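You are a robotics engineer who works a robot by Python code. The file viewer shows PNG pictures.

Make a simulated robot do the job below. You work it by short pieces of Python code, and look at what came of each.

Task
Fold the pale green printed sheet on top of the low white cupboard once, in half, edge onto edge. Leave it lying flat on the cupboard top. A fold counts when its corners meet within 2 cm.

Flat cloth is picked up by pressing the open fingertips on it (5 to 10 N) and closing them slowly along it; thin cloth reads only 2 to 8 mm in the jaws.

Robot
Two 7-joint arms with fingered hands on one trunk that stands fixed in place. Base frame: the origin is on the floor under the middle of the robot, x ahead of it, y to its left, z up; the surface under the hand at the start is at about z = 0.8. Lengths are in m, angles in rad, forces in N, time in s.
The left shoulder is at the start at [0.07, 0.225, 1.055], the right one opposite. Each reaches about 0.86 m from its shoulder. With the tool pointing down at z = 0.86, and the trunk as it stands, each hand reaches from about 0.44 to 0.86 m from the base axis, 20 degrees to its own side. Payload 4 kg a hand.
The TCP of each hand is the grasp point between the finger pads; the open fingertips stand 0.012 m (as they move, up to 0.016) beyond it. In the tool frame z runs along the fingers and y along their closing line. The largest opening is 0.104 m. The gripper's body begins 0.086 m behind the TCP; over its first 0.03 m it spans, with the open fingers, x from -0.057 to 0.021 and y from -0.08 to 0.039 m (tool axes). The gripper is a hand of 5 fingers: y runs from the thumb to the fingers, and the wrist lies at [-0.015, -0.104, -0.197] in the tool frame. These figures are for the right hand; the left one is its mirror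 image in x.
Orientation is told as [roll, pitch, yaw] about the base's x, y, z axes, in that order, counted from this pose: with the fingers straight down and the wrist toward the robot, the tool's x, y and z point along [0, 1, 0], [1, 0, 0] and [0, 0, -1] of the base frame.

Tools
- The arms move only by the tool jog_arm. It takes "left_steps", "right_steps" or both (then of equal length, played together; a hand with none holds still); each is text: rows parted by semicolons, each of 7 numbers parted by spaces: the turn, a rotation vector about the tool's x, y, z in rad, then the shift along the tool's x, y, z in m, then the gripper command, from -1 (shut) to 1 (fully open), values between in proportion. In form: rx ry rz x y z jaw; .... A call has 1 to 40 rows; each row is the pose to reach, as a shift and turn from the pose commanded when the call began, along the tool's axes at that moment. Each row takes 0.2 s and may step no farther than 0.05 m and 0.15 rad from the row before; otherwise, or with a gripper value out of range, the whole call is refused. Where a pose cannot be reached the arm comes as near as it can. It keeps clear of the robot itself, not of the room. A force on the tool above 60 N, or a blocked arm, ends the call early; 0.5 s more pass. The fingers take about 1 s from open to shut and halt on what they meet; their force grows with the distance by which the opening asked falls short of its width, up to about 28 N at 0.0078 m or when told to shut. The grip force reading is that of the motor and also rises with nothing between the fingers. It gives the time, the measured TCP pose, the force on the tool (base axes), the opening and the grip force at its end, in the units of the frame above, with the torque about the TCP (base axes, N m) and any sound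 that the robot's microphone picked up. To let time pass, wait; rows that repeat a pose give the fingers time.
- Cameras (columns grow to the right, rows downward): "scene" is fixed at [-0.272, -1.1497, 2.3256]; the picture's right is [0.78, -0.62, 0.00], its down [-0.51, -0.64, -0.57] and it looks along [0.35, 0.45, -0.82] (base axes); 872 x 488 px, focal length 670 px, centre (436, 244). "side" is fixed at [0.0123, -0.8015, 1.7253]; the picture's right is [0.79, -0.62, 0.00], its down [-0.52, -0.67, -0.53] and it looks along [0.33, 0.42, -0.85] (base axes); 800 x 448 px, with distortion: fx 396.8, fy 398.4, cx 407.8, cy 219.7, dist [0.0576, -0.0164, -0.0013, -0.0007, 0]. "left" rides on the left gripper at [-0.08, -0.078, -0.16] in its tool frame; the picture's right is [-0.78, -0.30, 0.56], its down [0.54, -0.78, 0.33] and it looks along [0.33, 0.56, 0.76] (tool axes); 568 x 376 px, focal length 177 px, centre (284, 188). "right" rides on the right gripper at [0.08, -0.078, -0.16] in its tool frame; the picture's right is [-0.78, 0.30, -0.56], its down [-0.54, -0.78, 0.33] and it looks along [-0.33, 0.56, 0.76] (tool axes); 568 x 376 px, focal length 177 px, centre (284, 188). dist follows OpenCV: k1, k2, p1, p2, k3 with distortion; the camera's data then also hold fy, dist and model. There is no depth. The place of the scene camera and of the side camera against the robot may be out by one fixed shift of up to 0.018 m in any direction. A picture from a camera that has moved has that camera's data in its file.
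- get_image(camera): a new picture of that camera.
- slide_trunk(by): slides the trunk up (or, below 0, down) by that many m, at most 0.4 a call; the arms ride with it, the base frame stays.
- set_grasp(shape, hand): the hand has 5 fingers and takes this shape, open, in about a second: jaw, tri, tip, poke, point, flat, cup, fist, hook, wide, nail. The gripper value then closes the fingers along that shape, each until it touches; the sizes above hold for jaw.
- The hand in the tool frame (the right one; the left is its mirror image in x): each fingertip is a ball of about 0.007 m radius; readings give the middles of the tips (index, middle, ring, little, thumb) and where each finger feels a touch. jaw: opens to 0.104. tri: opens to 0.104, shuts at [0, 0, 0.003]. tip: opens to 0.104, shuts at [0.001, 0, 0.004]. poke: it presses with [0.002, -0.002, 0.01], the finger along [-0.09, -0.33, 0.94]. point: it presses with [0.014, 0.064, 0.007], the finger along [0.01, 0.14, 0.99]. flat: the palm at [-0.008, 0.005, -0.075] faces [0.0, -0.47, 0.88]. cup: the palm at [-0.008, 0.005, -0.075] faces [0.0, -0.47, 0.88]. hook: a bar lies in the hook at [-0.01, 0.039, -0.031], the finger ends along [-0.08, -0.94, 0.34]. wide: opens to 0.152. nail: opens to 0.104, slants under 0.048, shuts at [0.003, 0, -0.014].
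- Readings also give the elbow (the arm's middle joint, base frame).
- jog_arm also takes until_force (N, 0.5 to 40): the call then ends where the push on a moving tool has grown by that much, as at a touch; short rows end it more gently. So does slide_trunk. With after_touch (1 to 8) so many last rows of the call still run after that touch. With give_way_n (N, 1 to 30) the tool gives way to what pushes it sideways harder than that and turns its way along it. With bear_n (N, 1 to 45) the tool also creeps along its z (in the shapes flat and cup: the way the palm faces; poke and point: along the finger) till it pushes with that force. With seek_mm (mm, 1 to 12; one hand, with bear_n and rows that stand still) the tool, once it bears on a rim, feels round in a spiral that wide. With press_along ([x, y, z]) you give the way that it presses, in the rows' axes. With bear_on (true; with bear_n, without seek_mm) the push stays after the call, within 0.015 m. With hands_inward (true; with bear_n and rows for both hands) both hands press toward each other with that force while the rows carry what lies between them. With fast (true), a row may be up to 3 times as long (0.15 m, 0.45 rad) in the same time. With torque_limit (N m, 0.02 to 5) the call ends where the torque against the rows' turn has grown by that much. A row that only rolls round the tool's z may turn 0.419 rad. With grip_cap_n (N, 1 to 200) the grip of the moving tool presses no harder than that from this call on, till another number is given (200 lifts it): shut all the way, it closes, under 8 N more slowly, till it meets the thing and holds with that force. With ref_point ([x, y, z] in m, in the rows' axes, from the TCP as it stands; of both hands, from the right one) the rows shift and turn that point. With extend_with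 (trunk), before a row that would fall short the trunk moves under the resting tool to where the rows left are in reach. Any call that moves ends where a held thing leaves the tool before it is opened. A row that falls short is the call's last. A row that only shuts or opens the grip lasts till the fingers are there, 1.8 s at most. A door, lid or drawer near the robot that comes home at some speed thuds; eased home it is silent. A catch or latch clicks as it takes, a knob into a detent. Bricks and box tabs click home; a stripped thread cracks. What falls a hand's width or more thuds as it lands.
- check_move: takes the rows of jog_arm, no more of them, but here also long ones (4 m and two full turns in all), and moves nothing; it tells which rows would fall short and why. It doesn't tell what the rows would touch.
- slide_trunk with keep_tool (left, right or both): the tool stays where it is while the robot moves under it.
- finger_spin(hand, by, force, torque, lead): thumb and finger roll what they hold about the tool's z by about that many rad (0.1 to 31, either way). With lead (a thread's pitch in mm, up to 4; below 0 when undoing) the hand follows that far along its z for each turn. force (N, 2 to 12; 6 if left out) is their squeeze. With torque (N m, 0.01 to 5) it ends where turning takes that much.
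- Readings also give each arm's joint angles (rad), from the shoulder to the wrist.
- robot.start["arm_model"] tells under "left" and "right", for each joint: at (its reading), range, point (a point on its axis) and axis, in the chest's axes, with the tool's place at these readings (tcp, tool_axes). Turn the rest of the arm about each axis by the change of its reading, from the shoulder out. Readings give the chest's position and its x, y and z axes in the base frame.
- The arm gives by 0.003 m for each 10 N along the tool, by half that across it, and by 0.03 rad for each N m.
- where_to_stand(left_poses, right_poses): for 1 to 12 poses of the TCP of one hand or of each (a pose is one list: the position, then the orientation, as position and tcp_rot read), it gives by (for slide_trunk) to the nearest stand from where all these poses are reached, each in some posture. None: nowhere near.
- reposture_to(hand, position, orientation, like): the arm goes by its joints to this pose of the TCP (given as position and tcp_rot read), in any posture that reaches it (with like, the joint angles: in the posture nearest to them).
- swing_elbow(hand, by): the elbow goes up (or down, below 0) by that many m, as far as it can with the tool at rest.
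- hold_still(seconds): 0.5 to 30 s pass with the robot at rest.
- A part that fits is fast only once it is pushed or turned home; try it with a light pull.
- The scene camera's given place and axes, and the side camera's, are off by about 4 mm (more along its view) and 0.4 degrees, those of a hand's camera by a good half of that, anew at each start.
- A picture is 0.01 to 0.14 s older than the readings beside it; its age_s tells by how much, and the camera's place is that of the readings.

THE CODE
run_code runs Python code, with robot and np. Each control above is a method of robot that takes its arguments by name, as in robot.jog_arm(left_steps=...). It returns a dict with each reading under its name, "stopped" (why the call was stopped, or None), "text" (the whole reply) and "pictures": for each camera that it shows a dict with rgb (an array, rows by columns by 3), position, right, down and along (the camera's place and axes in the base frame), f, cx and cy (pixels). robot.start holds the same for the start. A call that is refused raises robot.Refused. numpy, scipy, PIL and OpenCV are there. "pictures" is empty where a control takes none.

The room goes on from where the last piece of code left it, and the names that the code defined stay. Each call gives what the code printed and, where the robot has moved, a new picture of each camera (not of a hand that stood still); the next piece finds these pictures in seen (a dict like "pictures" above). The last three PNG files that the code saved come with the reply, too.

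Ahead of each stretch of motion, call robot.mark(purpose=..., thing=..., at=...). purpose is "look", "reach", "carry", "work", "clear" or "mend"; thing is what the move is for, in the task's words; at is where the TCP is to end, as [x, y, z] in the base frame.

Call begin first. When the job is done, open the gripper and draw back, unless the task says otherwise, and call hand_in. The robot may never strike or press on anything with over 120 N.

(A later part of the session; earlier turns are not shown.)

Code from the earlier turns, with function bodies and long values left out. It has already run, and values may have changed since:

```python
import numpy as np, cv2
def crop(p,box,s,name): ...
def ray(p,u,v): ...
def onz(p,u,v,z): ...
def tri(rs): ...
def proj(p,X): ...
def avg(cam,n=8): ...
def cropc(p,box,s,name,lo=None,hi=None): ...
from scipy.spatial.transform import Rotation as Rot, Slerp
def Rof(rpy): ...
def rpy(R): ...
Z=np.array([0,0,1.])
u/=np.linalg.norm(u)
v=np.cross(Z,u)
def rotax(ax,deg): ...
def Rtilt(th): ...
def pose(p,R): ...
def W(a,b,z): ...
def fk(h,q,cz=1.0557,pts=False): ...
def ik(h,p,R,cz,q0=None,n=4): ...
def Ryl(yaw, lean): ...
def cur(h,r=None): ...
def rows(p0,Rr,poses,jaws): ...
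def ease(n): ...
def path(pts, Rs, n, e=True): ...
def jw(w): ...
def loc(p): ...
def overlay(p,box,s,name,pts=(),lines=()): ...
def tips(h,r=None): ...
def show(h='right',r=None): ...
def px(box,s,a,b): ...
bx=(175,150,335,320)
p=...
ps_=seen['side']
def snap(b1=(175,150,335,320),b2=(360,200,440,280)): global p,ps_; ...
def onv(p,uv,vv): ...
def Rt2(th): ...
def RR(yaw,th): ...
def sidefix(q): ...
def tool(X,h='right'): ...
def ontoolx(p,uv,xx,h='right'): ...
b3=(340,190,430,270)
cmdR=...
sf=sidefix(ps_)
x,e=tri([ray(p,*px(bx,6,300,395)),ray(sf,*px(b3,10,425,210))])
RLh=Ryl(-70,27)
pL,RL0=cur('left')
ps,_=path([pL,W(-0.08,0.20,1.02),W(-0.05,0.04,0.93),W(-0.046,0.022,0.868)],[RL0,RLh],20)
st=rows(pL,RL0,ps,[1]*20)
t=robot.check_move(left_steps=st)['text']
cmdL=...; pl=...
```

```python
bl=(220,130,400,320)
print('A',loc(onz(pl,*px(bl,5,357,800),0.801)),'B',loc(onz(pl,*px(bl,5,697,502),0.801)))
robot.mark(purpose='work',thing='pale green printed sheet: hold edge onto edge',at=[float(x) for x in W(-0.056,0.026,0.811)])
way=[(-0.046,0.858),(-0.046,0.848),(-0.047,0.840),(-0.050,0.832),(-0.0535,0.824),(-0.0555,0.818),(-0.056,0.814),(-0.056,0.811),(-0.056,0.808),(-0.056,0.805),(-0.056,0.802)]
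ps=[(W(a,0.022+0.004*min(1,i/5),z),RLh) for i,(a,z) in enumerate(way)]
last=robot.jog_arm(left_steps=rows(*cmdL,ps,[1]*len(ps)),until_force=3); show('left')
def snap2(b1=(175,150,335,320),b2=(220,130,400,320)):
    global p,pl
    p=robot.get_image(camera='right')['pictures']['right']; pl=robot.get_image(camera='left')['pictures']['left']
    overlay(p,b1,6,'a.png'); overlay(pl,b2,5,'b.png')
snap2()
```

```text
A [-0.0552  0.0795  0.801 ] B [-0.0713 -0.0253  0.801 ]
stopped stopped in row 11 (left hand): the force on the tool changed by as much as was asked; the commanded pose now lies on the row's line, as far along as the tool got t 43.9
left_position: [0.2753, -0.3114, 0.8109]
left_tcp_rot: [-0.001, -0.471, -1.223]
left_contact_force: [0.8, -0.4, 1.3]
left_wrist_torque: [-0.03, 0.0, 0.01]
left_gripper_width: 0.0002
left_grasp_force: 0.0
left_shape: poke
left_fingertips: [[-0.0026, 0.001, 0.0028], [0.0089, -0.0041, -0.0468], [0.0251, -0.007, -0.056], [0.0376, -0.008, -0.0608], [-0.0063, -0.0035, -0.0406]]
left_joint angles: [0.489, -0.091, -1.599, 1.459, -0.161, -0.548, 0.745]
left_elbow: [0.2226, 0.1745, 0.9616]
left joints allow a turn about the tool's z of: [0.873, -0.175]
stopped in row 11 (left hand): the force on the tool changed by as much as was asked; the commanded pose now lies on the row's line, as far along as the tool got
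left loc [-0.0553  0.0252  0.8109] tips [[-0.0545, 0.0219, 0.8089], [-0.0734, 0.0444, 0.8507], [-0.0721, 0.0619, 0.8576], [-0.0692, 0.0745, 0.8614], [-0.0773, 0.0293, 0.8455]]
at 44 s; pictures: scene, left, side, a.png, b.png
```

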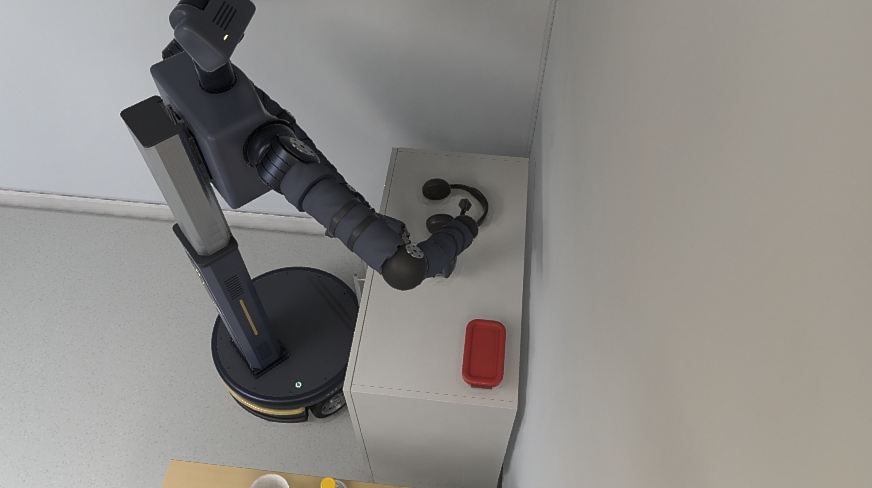

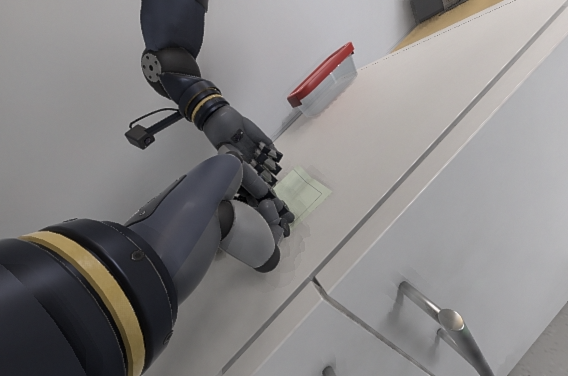

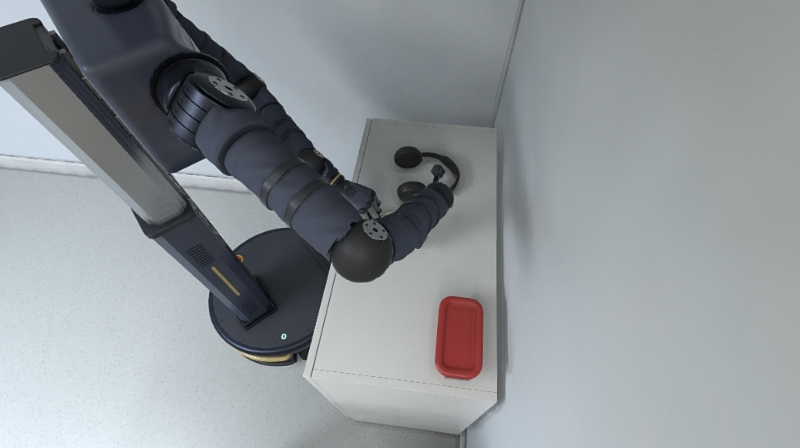

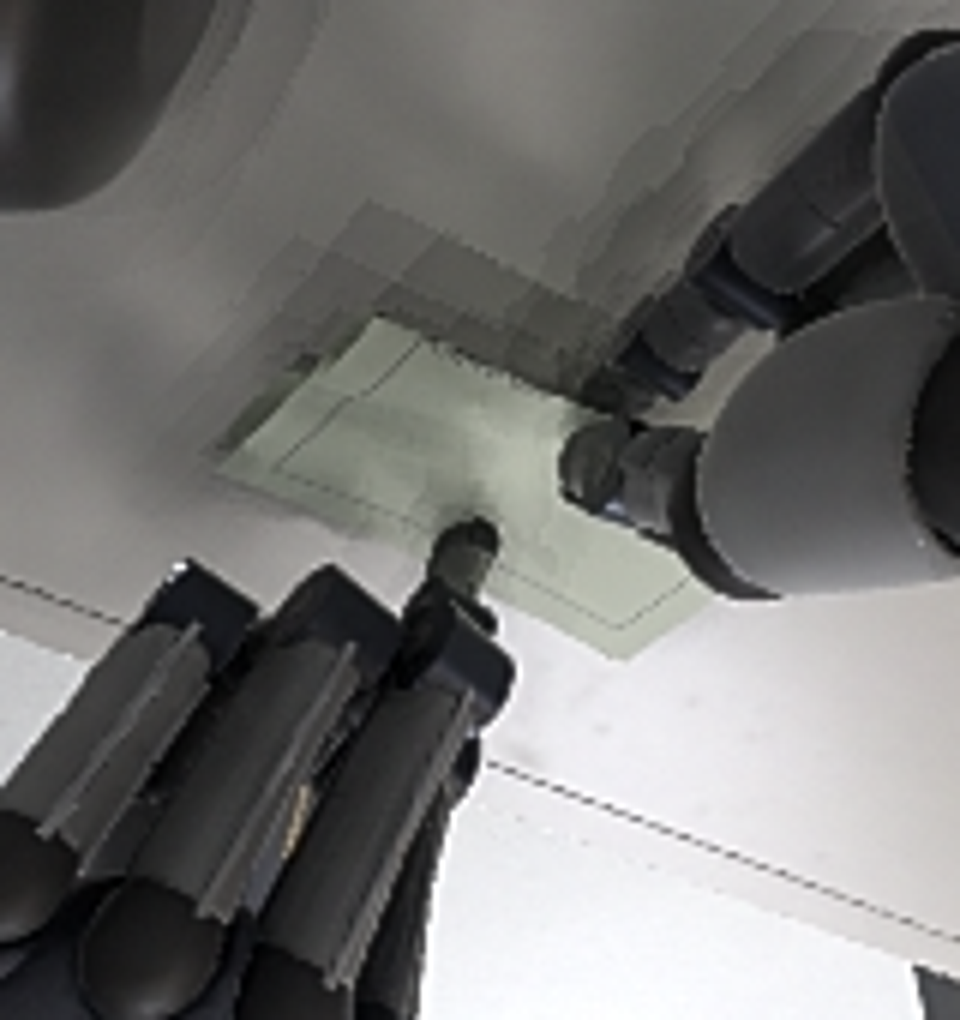

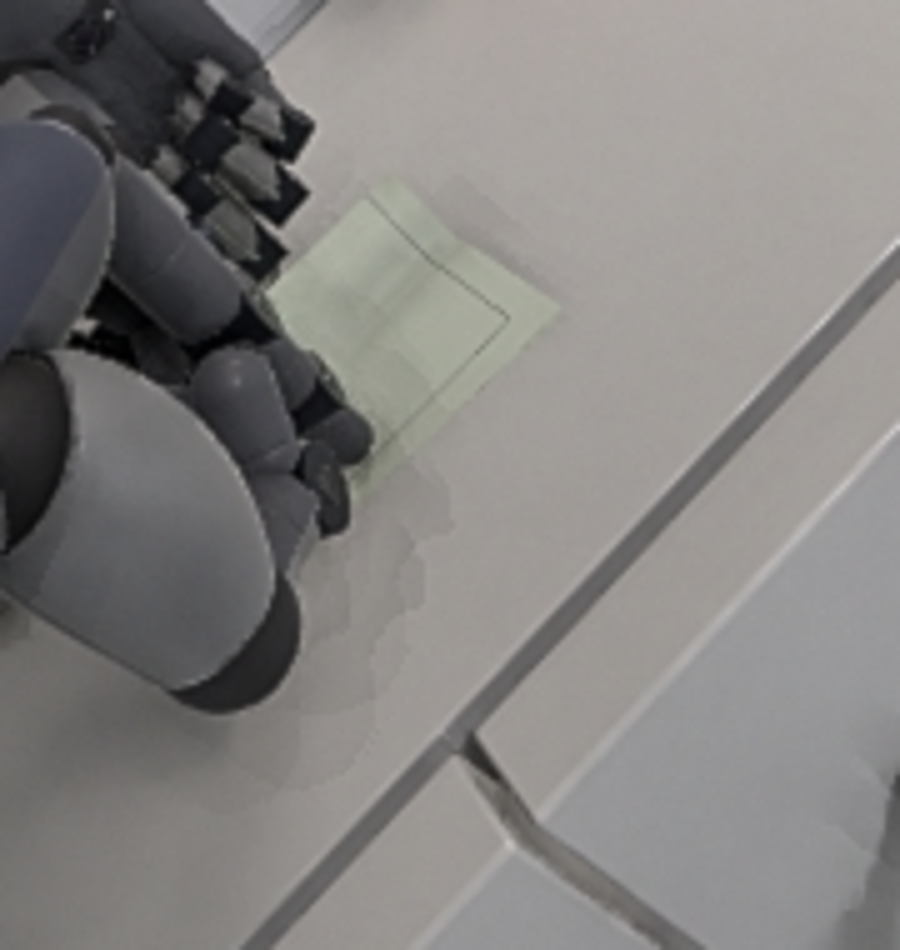

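```python
last=robot.jog_arm(left_steps='0 0 0 0 0 0 1; 0 0 0 0 0 0 1; 0 0 0 0 0 0 1',bear_n=4,bear_on=True); show('left')
cmdR=(W(0.0022,0.0175,0.8187),RR(-49.5,58))
robot.mark(purpose='work',thing='pale green printed sheet: straighten the kink in its lower half',at=[float(x) for x in W(-0.007,0.019,0.8245)])
ps,_=path([cmdR[0],W(-0.002,0.018,0.8225),W(-0.007,0.019,0.8245)],[cmdR[1],RR(-49.5,48)],6)
st=rows(*cmdR,ps,[-1]*6)
t=robot.check_move(right_steps=st)['text'];print(t)
if 'short' not in t:
    last=robot.jog_arm(right_steps=st,until_force=4); cmdR=ps[-1]; show('both'); snap2()
```

```text
stopped None t 44.8
left_position: [0.2756, -0.3113, 0.8106]
left_tcp_rot: [-0.002, -0.471, -1.223]
left_contact_force: [0.8, -0.8, 4.1]
left_mean force: [0.07, -0.27, 2.8]
left_still pressing with: 4
left_wrist_torque: [0.0, 0.04, -0.03]
left_gripper_width: 0.0002
left_grasp_force: 0.1
left_shape: poke
left_fingertips: [[-0.0026, 0.001, 0.0028], [0.0089, -0.0041, -0.0468], [0.0251, -0.007, -0.056], [0.0376, -0.008, -0.0608], [-0.0063, -0.0035, -0.0406]]
left_joint angles: [0.489, -0.091, -1.597, 1.457, -0.164, -0.545, 0.745]
left_elbow: [0.2226, 0.1745, 0.9616]
left joints allow a turn about the tool's z of: [0.873, -0.175]
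left loc [-0.0551  0.0254  0.8106] tips [[-0.0544, 0.0221, 0.8086], [-0.0732, 0.0447, 0.8504], [-0.0719, 0.0622, 0.8573], [-0.069, 0.0748, 0.8611], [-0.0772, 0.0296, 0.8452]]
every row is in reach
right fingertips at the last pose, as now bent (base frame): [[0.308, -0.347, 0.819], [0.327, -0.386, 0.867], [0.316, -0.4, 0.872], [0.31, -0.411, 0.876], [0.301, -0.343, 0.828]]
stopped None t 46.3
left_position: [0.2756, -0.3114, 0.8105]
left_tcp_rot: [-0.002, -0.471, -1.223]
left_contact_force: [0.5, -0.2, 2.8]
left_still pressing with: 4
left_wrist_torque: [-0.04, -0.01, 0.0]
left_gripper_width: 0.0002
left_grasp_force: 0.1
left_shape: poke
left_fingertips: [[-0.0021, -0.001, 0.0037], [0.0089, -0.0041, -0.0468], [0.0251, -0.007, -0.056], [0.0376, -0.008, -0.0608], [-0.0063, -0.0035, -0.0406]]
left_joint angles: [0.489, -0.091, -1.597, 1.457, -0.162, -0.545, 0.745]
left_elbow: [0.2226, 0.1745, 0.9616]
right_position: [0.3074, -0.3497, 0.8245]
right_tcp_rot: [0.01, 0.837, -0.858]
right_contact_force: [-0.1, -1.0, 0.2]
right_wrist_torque: [0.0, -0.01, 0.03]
right_gripper_width: 0.0
right_grasp_force: 6.9
right_shape: tip
right_fingertips: [[0.0025, 0.0036, 0.0044], [-0.0082, -0.0035, -0.0588], [-0.0244, -0.0042, -0.065], [-0.0373, -0.0051, -0.0709], [0.0, -0.0077, 0.0043]]
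right_joint angles: [0.71, 1.417, -1.367, 1.915, 1.417, -1.044, 1.34]
right_elbow: [0.1207, -0.5503, 1.2034]
right joints allow a turn about the tool's z of: [2.618, -3.491]
left loc [-0.0551  0.0254  0.8105] tips [[-0.0553, 0.0231, 0.8068], [-0.0732, 0.0446, 0.8503], [-0.0718, 0.0622, 0.8572], [-0.0689, 0.0747, 0.861], [-0.0771, 0.0296, 0.8451]]
right loc [-0.0057  0.0192  0.8245] tips [[-0.0062, 0.0218, 0.8189], [0.0345, 0.0061, 0.8664], [0.0368, -0.0105, 0.871], [0.0391, -0.0237, 0.8755], [-0.014, 0.0201, 0.8273]]
at 46 s; pictures: scene, right, side, a.png, b.png
```

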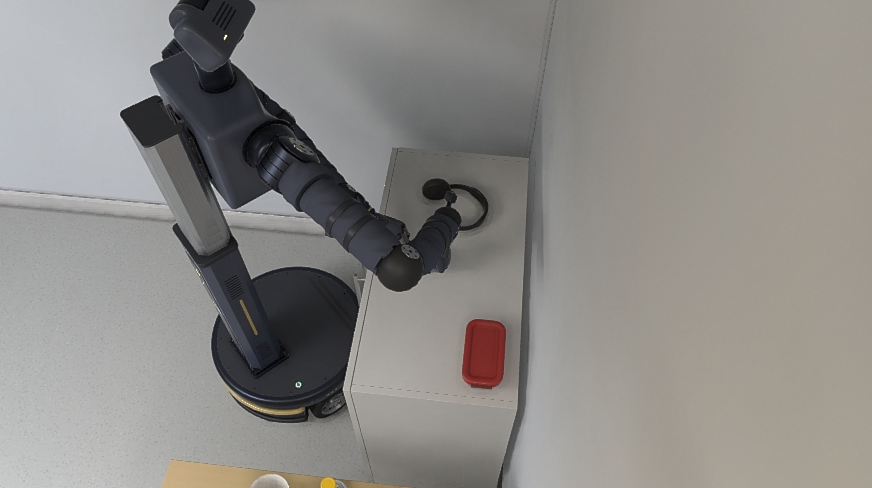

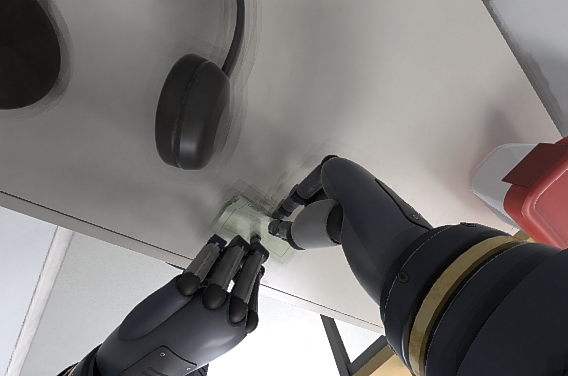

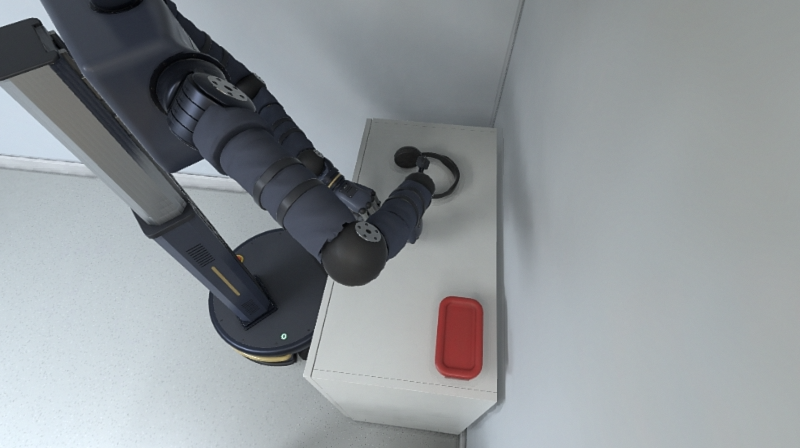

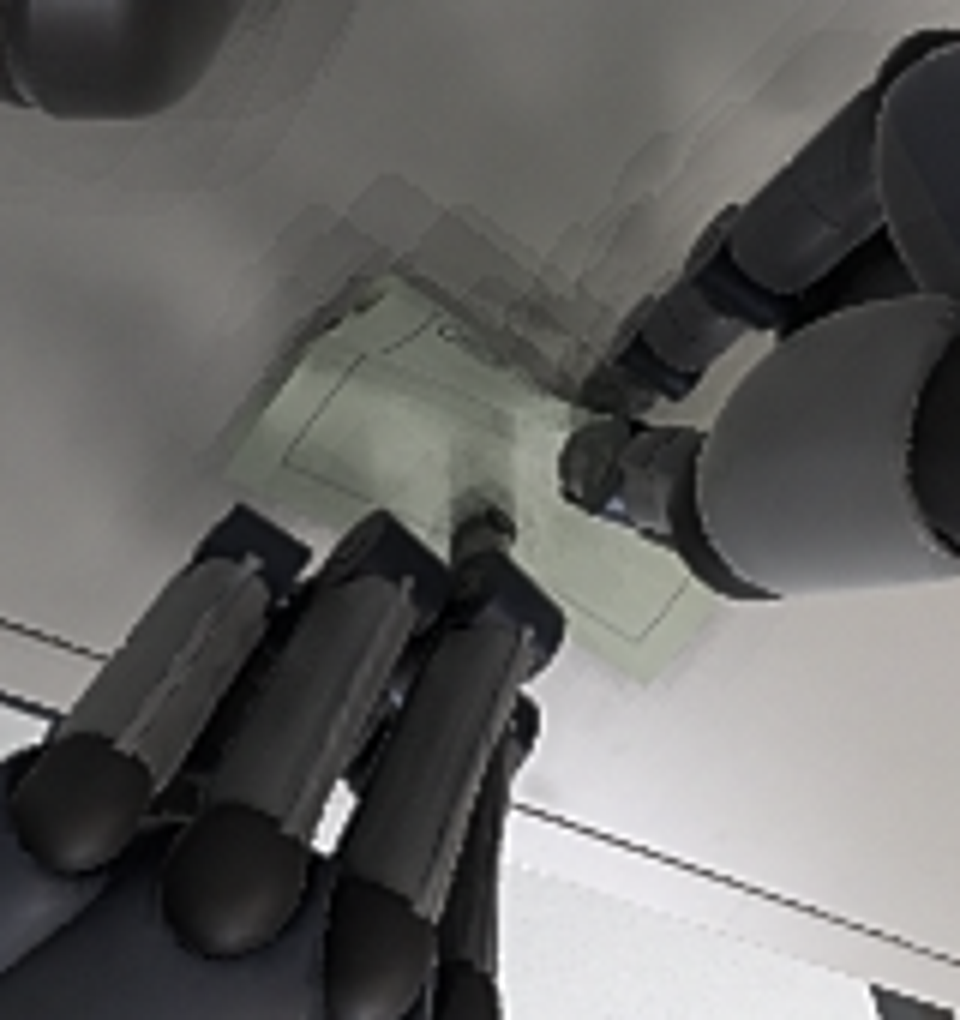

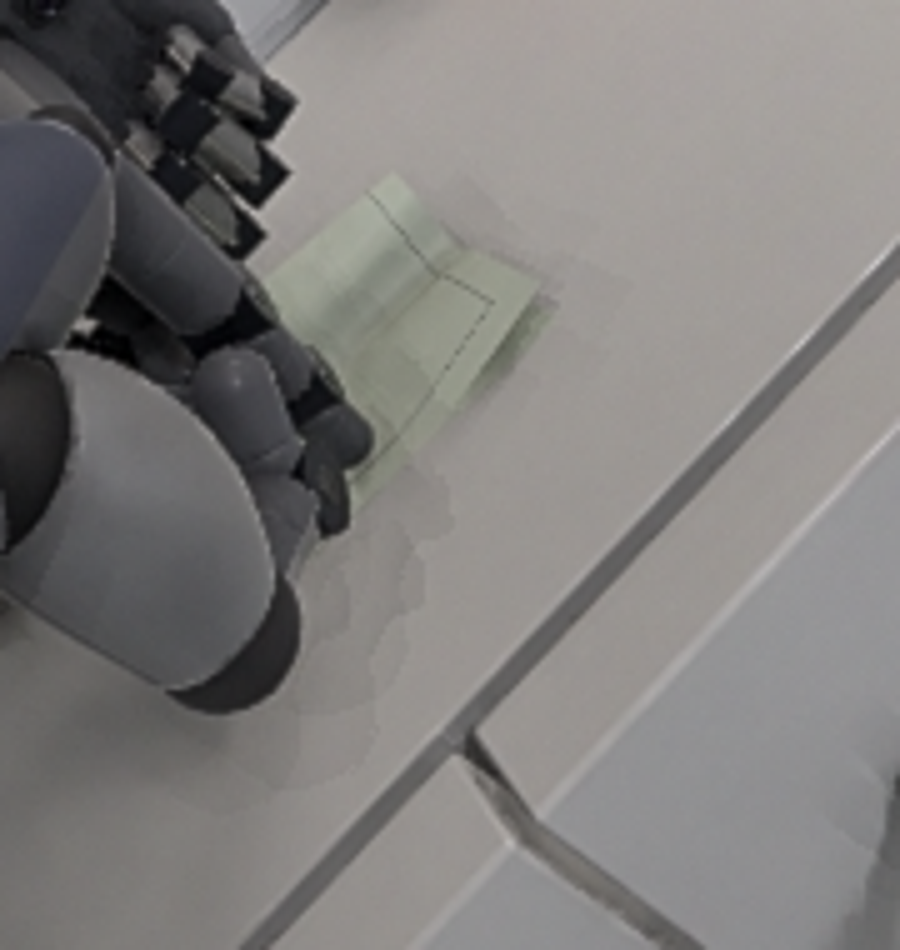

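```python
def onplane(p,uv,X0,n):
    o,d=ray(p,*uv); t=((X0-o)@n)/(d@n); return o+t*d
v3=rotax(Z,-8.7)@v; u3=rotax(Z,-8.7)@u
A_=W(-0.0552,0.0795,0.801); B_=W(-0.0713,-0.0253,0.801)
print('B now',loc(onz(pl,*px(bl,5,557,307),0.801)),'A now',loc(onz(p,*px(bx,6,222,472),0.801)))
for n,q in dict(crest=(395,175),k1=(425,213),k2=(462,247),C=(541,272),B=(557,307)).items():
    print('R',n,[loc(onplane(pl,px(bl,5,*q),B_+dd*v3,v3)) for dd in (0,0.003)])
for n,q in dict(crest=(395,278),k1=(362,315),k2=(312,345),D=(222,472)).items():
    print('L',n,[loc(onplane(p,px(bx,6,*q),A_+dd*v3,v3)) for dd in (0,-0.003)])
x,e=tri([ray(p,*px(bx,6,645,685)),ray(pl,*px(bl,5,541,272))]); print('C',loc(x),e)
cropc(p,(200,180,300,275),10,'a.png',30,170); cropc(pl,(265,155,345,240),11,'b.png',60,190)
```

```text
B now [-0.0677 -0.0297  0.801 ] A now [-0.0651  0.0767  0.801 ]
R crest [array([-0.024 , -0.0325,  0.8306]), array([-0.0517, -0.0253,  0.8428])]
R k1 [array([-0.0206, -0.0331,  0.8157]), array([-0.0488, -0.0257,  0.83  ])]
R k2 [array([-0.0355, -0.0308,  0.8096]), array([-0.0616, -0.0237,  0.8247])]
R C [array([-0.1004, -0.0209,  0.833 ]), array([-0.1172, -0.0152,  0.8449])]
R B [array([-0.0908, -0.0223,  0.8185]), array([-0.109 , -0.0165,  0.8324])]
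L crest [array([0.003 , 0.0706, 0.836 ]), array([-0.0036,  0.0686,  0.8203])]
L k1 [array([-0.0059,  0.072 ,  0.8342]), array([-0.0134,  0.0701,  0.8182])]
L k2 [array([-0.0242,  0.0748,  0.8152]), array([-0.0336,  0.0732,  0.7973])]
L D [array([-0.0481,  0.0784,  0.8252]), array([-0.0599,  0.0772,  0.8083])]
C [-0.0706 -0.0282  0.8105] [0.0031, 0.0031]
at 46 s; pictures: a.png, b.png
```

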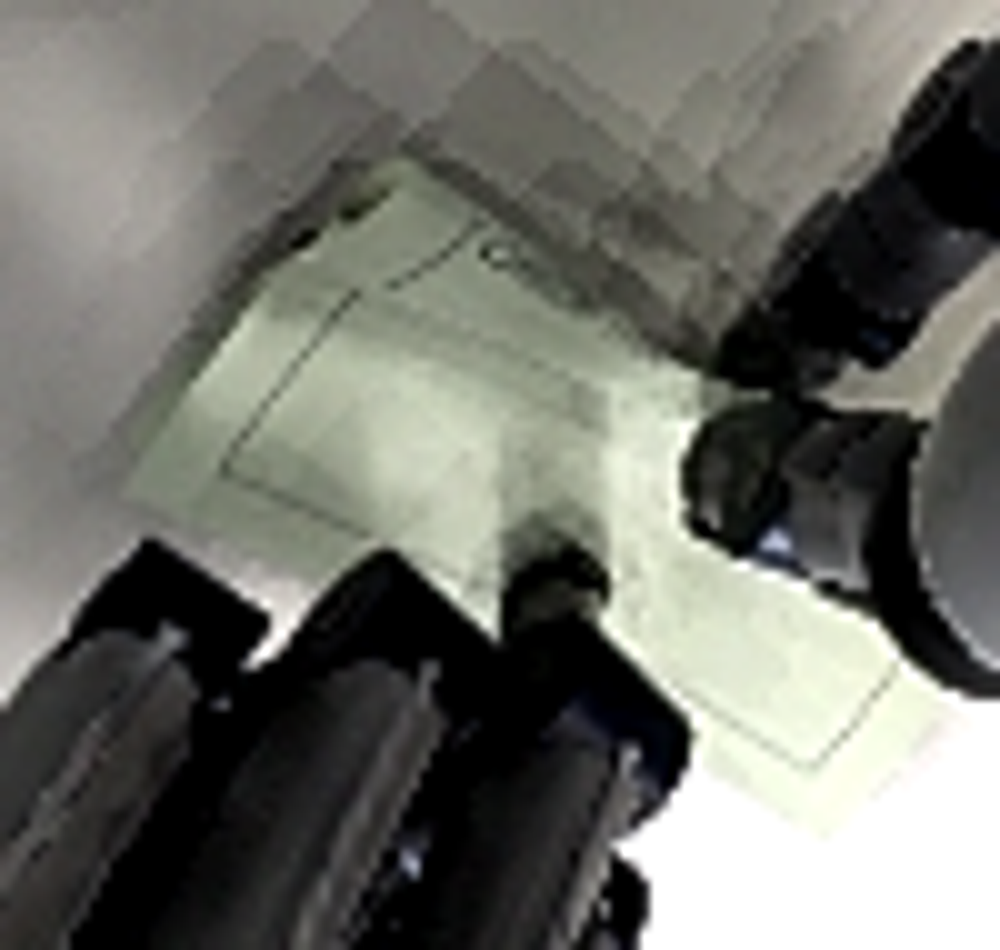

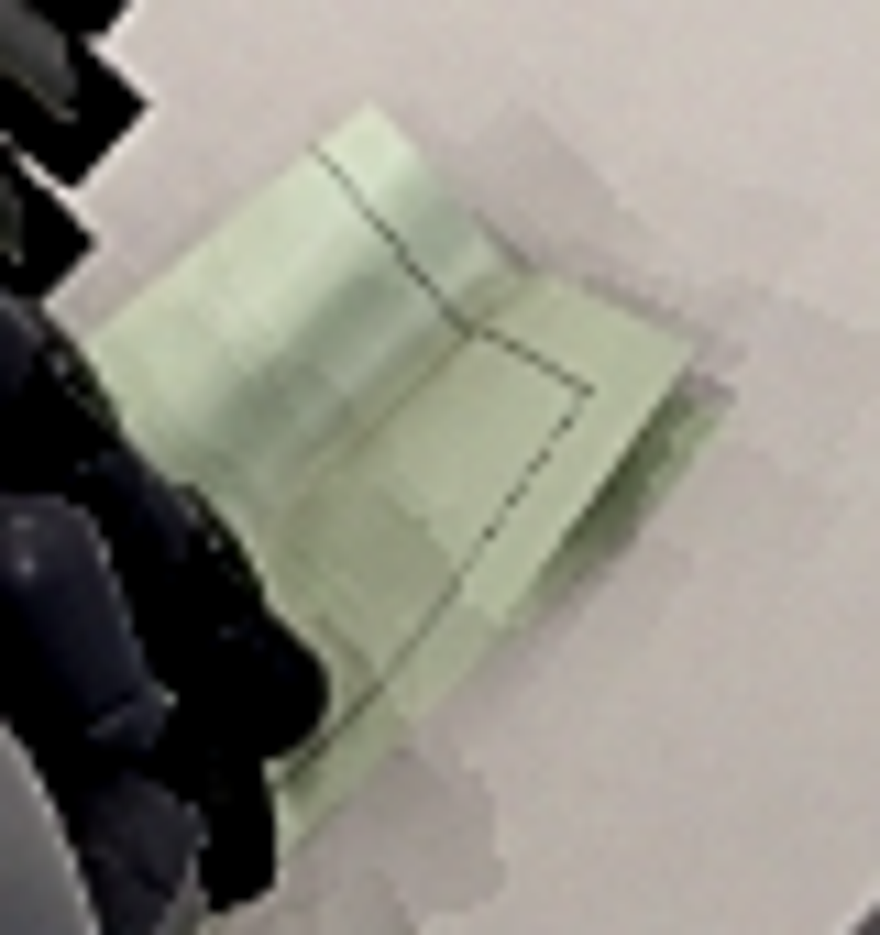

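```python
robot.mark(purpose='work',thing='pale green printed sheet: let go of the fold and come over it to crease',at=[float(x) for x in W(0.006,0.05,0.84)])
Rc=RR(-47,46)
way=[(-0.004,0.0188,0.8235,0),(-0.001,0.0185,0.822,0),(0.0,0.0183,0.822,0.006),(0.002,0.018,0.823,0.012),(0.008,0.018,0.824,0.012),(0.016,0.019,0.826,0.012),(0.023,0.022,0.831,0.012),(0.025,0.028,0.838,0.008),(0.021,0.037,0.843,0.003),(0.013,0.046,0.843,0),(0.008,0.05,0.84,0)]
sl=Slerp([0,1],Rot.from_matrix([cmdR[1],Rc]))
ps=[(W(a,b,z),sl(i/(len(way)-1)).as_matrix()) for i,(a,b,z,w) in enumerate(way)]
st=rows(*cmdR,ps,[jw(w[3]) for w in way])
t=robot.check_move(right_steps=st)['text'];print(t)
if 'short' not in t:
    last=robot.jog_arm(right_steps=st); cmdR=ps[-1]; show('both'); snap2()
```

```text
every row is in reach
right fingertips at the last pose, as now bent (base frame): [[0.34, -0.335, 0.835], [0.36, -0.372, 0.884], [0.349, -0.386, 0.89], [0.343, -0.397, 0.894], [0.333, -0.331, 0.844]]
stopped None t 49.0
left_position: [0.2764, -0.3106, 0.8106]
left_tcp_rot: [-0.003, -0.471, -1.224]
left_contact_force: [0.0, 0.0, 4.6]
left_still pressing with: 4
left_wrist_torque: [0.04, 0.0, 0.02]
left_gripper_width: 0.0002
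left_grasp_force: 0.1
left_shape: poke
left_fingertips: [[-0.0045, -0.0073, 0.0007], [0.0089, -0.0041, -0.0468], [0.0251, -0.007, -0.056], [0.0376, -0.008, -0.0608], [-0.006, -0.0038, -0.0413]]
left_joint angles: [0.49, -0.089, -1.597, 1.463, -0.159, -0.548, 0.744]
left_elbow: [0.2226, 0.1745, 0.9616]
right_position: [0.3373, -0.3366, 0.8407]
right_tcp_rot: [0.006, 0.801, -0.818]
right_contact_force: [0.1, -1.0, 0.5]
right_wrist_torque: [-0.01, 0.0, 0.0]
right_gripper_width: 0.0
right_grasp_force: 7.3
right_shape: tip
right_fingertips: [[0.0025, 0.0036, 0.0044], [-0.0084, -0.0038, -0.0482], [-0.0258, -0.0071, -0.0567], [-0.0368, -0.0084, -0.063], [-0.0006, -0.0058, 0.0029]]
right_joint angles: [0.764, 1.349, -1.316, 1.908, 1.382, -1.152, 1.367]
right_elbow: [0.1353, -0.5443, 1.1922]
right joints allow a turn about the tool's z of: [2.443, -2.967]
left loc [-0.055   0.0265  0.8106] tips [[-0.0626, 0.0253, 0.8067], [-0.0731, 0.0458, 0.8504], [-0.0717, 0.0634, 0.8573], [-0.0688, 0.0759, 0.861], [-0.0774, 0.0313, 0.8457]]
right loc [0.0072 0.0492 0.8407] tips [[0.0067, 0.0518, 0.8351], [0.0385, 0.0385, 0.8769], [0.0411, 0.0208, 0.8852], [0.0439, 0.0096, 0.8904], [0.001, 0.049, 0.8428]]
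at 49 s; pictures: scene, right, side, a.png, b.png
```

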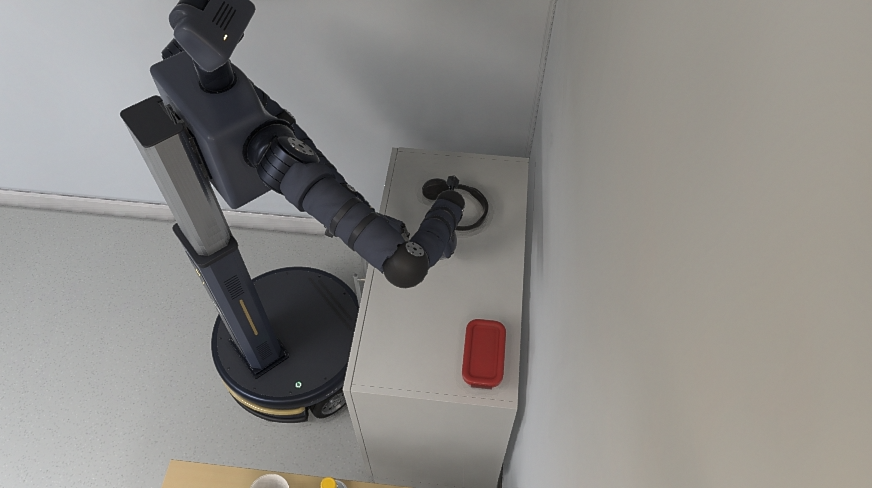

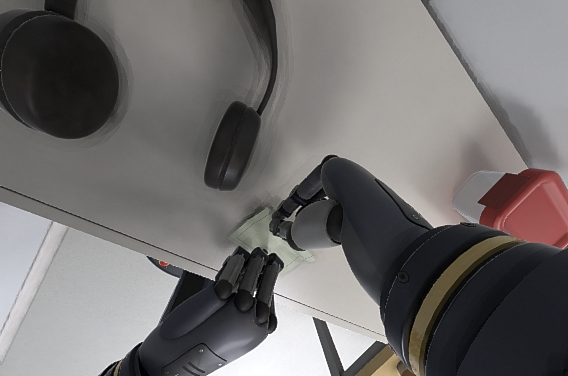

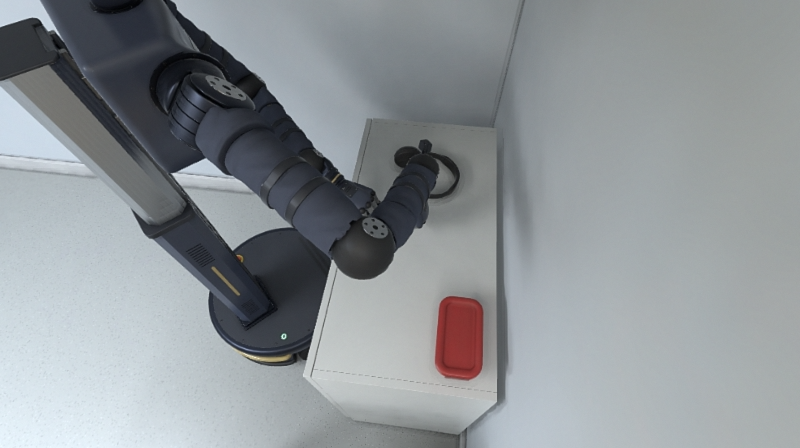

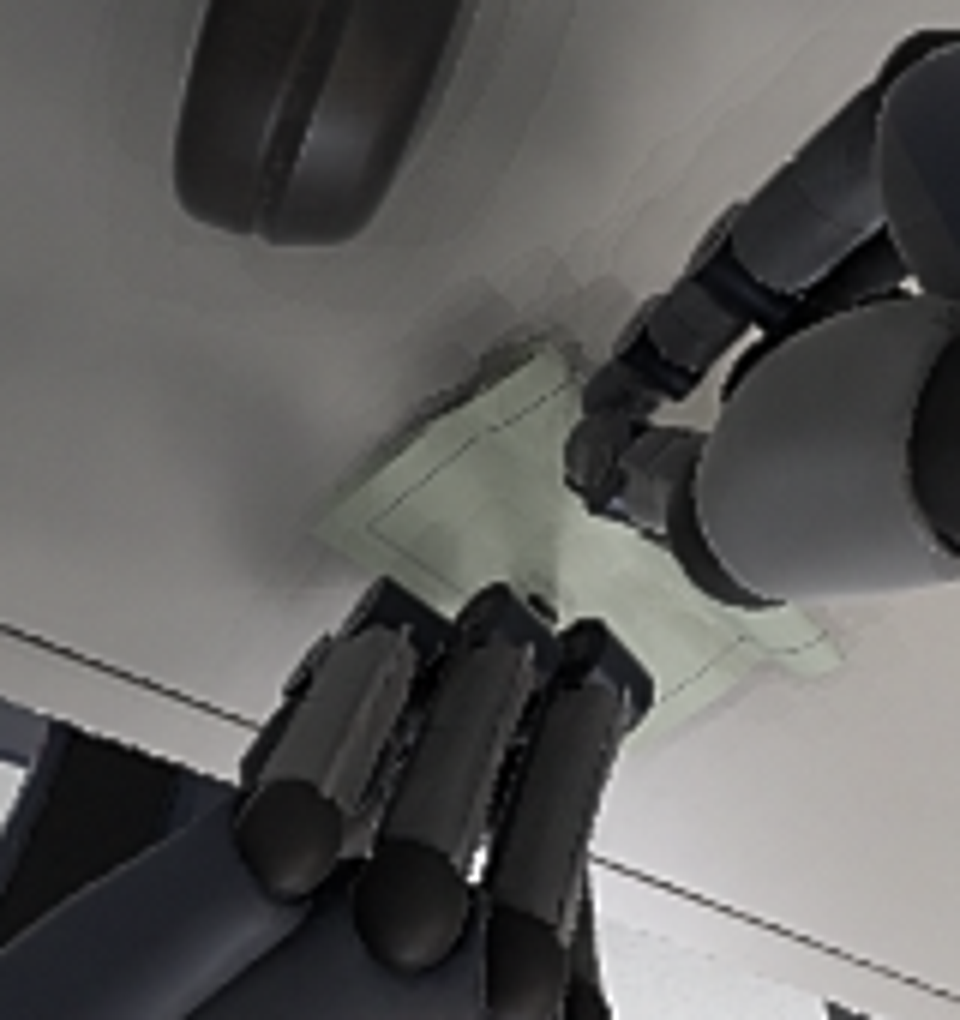

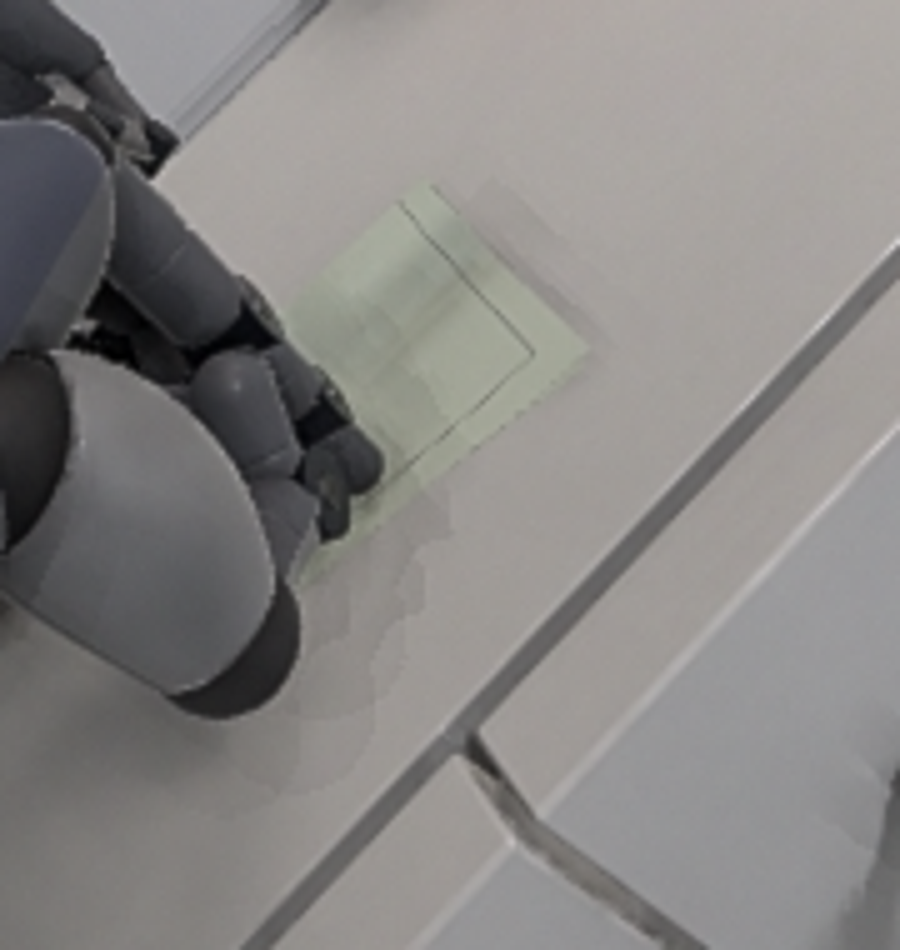

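```python
x,e=tri([ray(p,*px(bx,6,845,660)),ray(pl,*px(bl,5,427,178))]); print('crestR',loc(x),e)
for z in (0.802,0.806,0.81,0.815):
    print(z,'C',loc(onz(pl,*px(bl,5,590,350),z)),'D',loc(onz(p,*px(bx,6,312,530),z)),'crestL',loc(onz(p,*px(bx,6,548,342),z)),'crestR',loc(onz(p,*px(bx,6,845,660),z)),loc(onz(pl,*px(bl,5,427,178),z)))
cropc(p,(215,195,325,285),9,'a.png',30,190); cropc(pl,(265,155,350,255),10,'b.png',60,190)
```

```text
crestR [-0.0274 -0.0358  0.8253] [0.0013, 0.0013]
0.802 C [-0.0845 -0.0235  0.802 ] D [-0.0651  0.0801  0.802 ] crestL [-0.0014  0.0592  0.802 ] crestR [-0.0397 -0.0543  0.802 ] [ 0.0235 -0.0516  0.802 ]
0.806 C [-0.0891 -0.022   0.806 ] D [-0.0625  0.081   0.806 ] crestL [0.0001 0.0605 0.806 ] crestR [-0.0375 -0.0509  0.806 ] [ 0.0151 -0.0492  0.806 ]
0.81 C [-0.0938 -0.0206  0.81  ] D [-0.0598  0.0819  0.81  ] crestL [0.0015 0.0617 0.81  ] crestR [-0.0353 -0.0474  0.81  ] [ 0.0067 -0.0467  0.81  ]
0.815 C [-0.0996 -0.0187  0.815 ] D [-0.0565  0.0829  0.815 ] crestL [0.0033 0.0633 0.815 ] crestR [-0.0326 -0.0431  0.815 ] [-0.0038 -0.0437  0.815 ]
at 49 s; pictures: a.png, b.png
```

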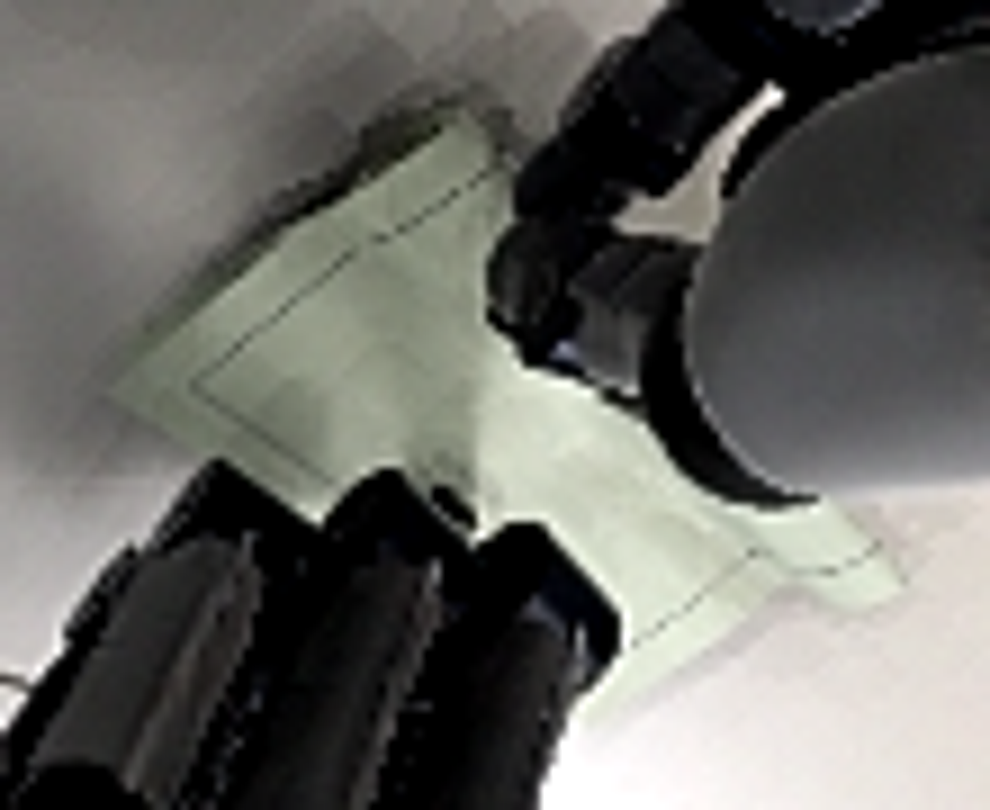

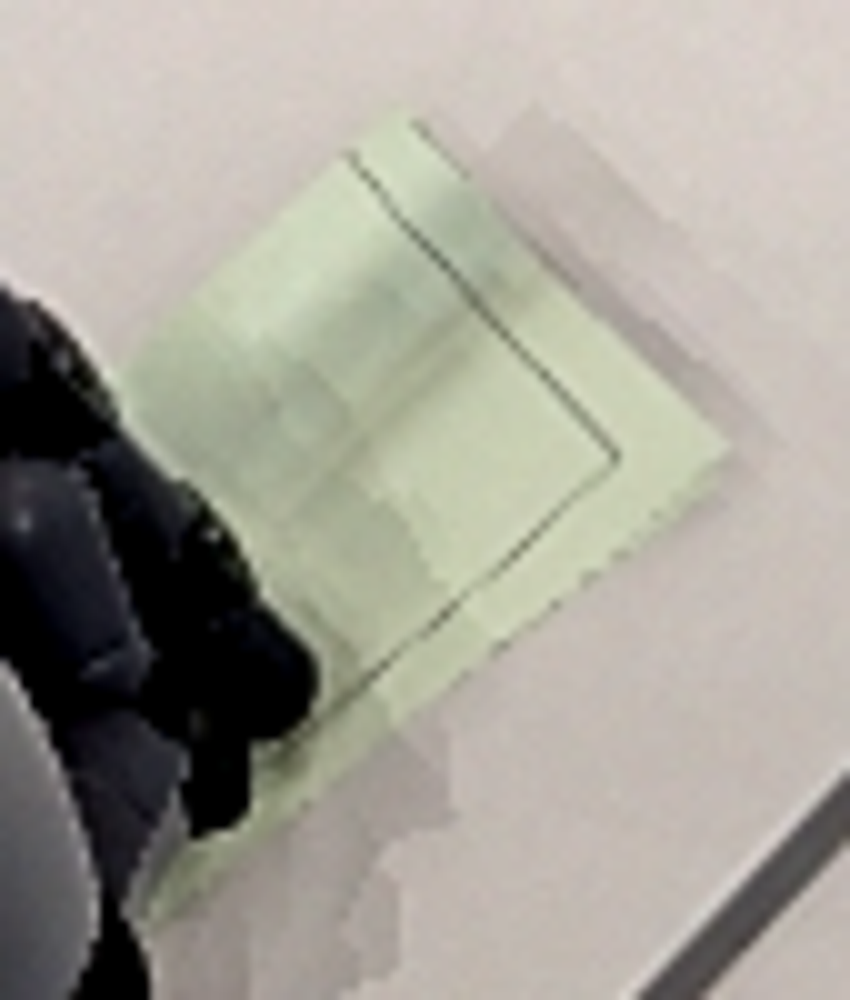

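```python
Rc=RR(-52,50)
def dab(a,b,force=8,hop=0.826,nmove=3,lift=0.010,R=None,ztouch=0.814):
    global last,cmdR
    R=Rc if R is None else R
    off=R@np.array(last['right_fingertips'][0]); off[2]=0
    tgt=W(a,b,0)-off
    p0=cmdR[0]
    top=tgt+Z*(ztouch+0.004)
    ps,_=path([p0,(p0+top)/2*[1,1,0]+Z*max(hop,p0[2]),tgt+Z*hop,top],[cmdR[1],R],nmove+1,e=False)
    ps+=[(tgt+Z*z,R) for z in (ztouch+0.001,ztouch-0.002,ztouch-0.005,ztouch-0.008,ztouch-0.011)]
    last=robot.jog_arm(right_steps=rows(*cmdR,ps,[-1]*len(ps)),until_force=force)
    cmdR=(cur('right')[0],R)
    print(last['stopped'],last['right_contact_force'],loc(last['right_position']),loc(tips('right')[0]),'L',loc(tips('left')[0]),last['left_contact_force'],last.get('right_touch'))
robot.mark(purpose='work',thing='pale green printed sheet: crease the fold',at=[float(x) for x in W(-0.0025,0.053,0.814)])
dab(-0.003,0.054,hop=0.832); snap2()
```

```text
stopped in row 9 (right hand): the force on the tool changed by as much as was asked; the commanded pose now lies on the row's line, as far along as the tool got [-1.2, -1.3, 3.6] [-0.0019  0.0513  0.8101] [-0.0034  0.054   0.8079] L [-0.0607  0.0264  0.8083] [0.9, 0.3, 2.9] None
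at 52 s; pictures: scene, right, side, a.png, b.png
```

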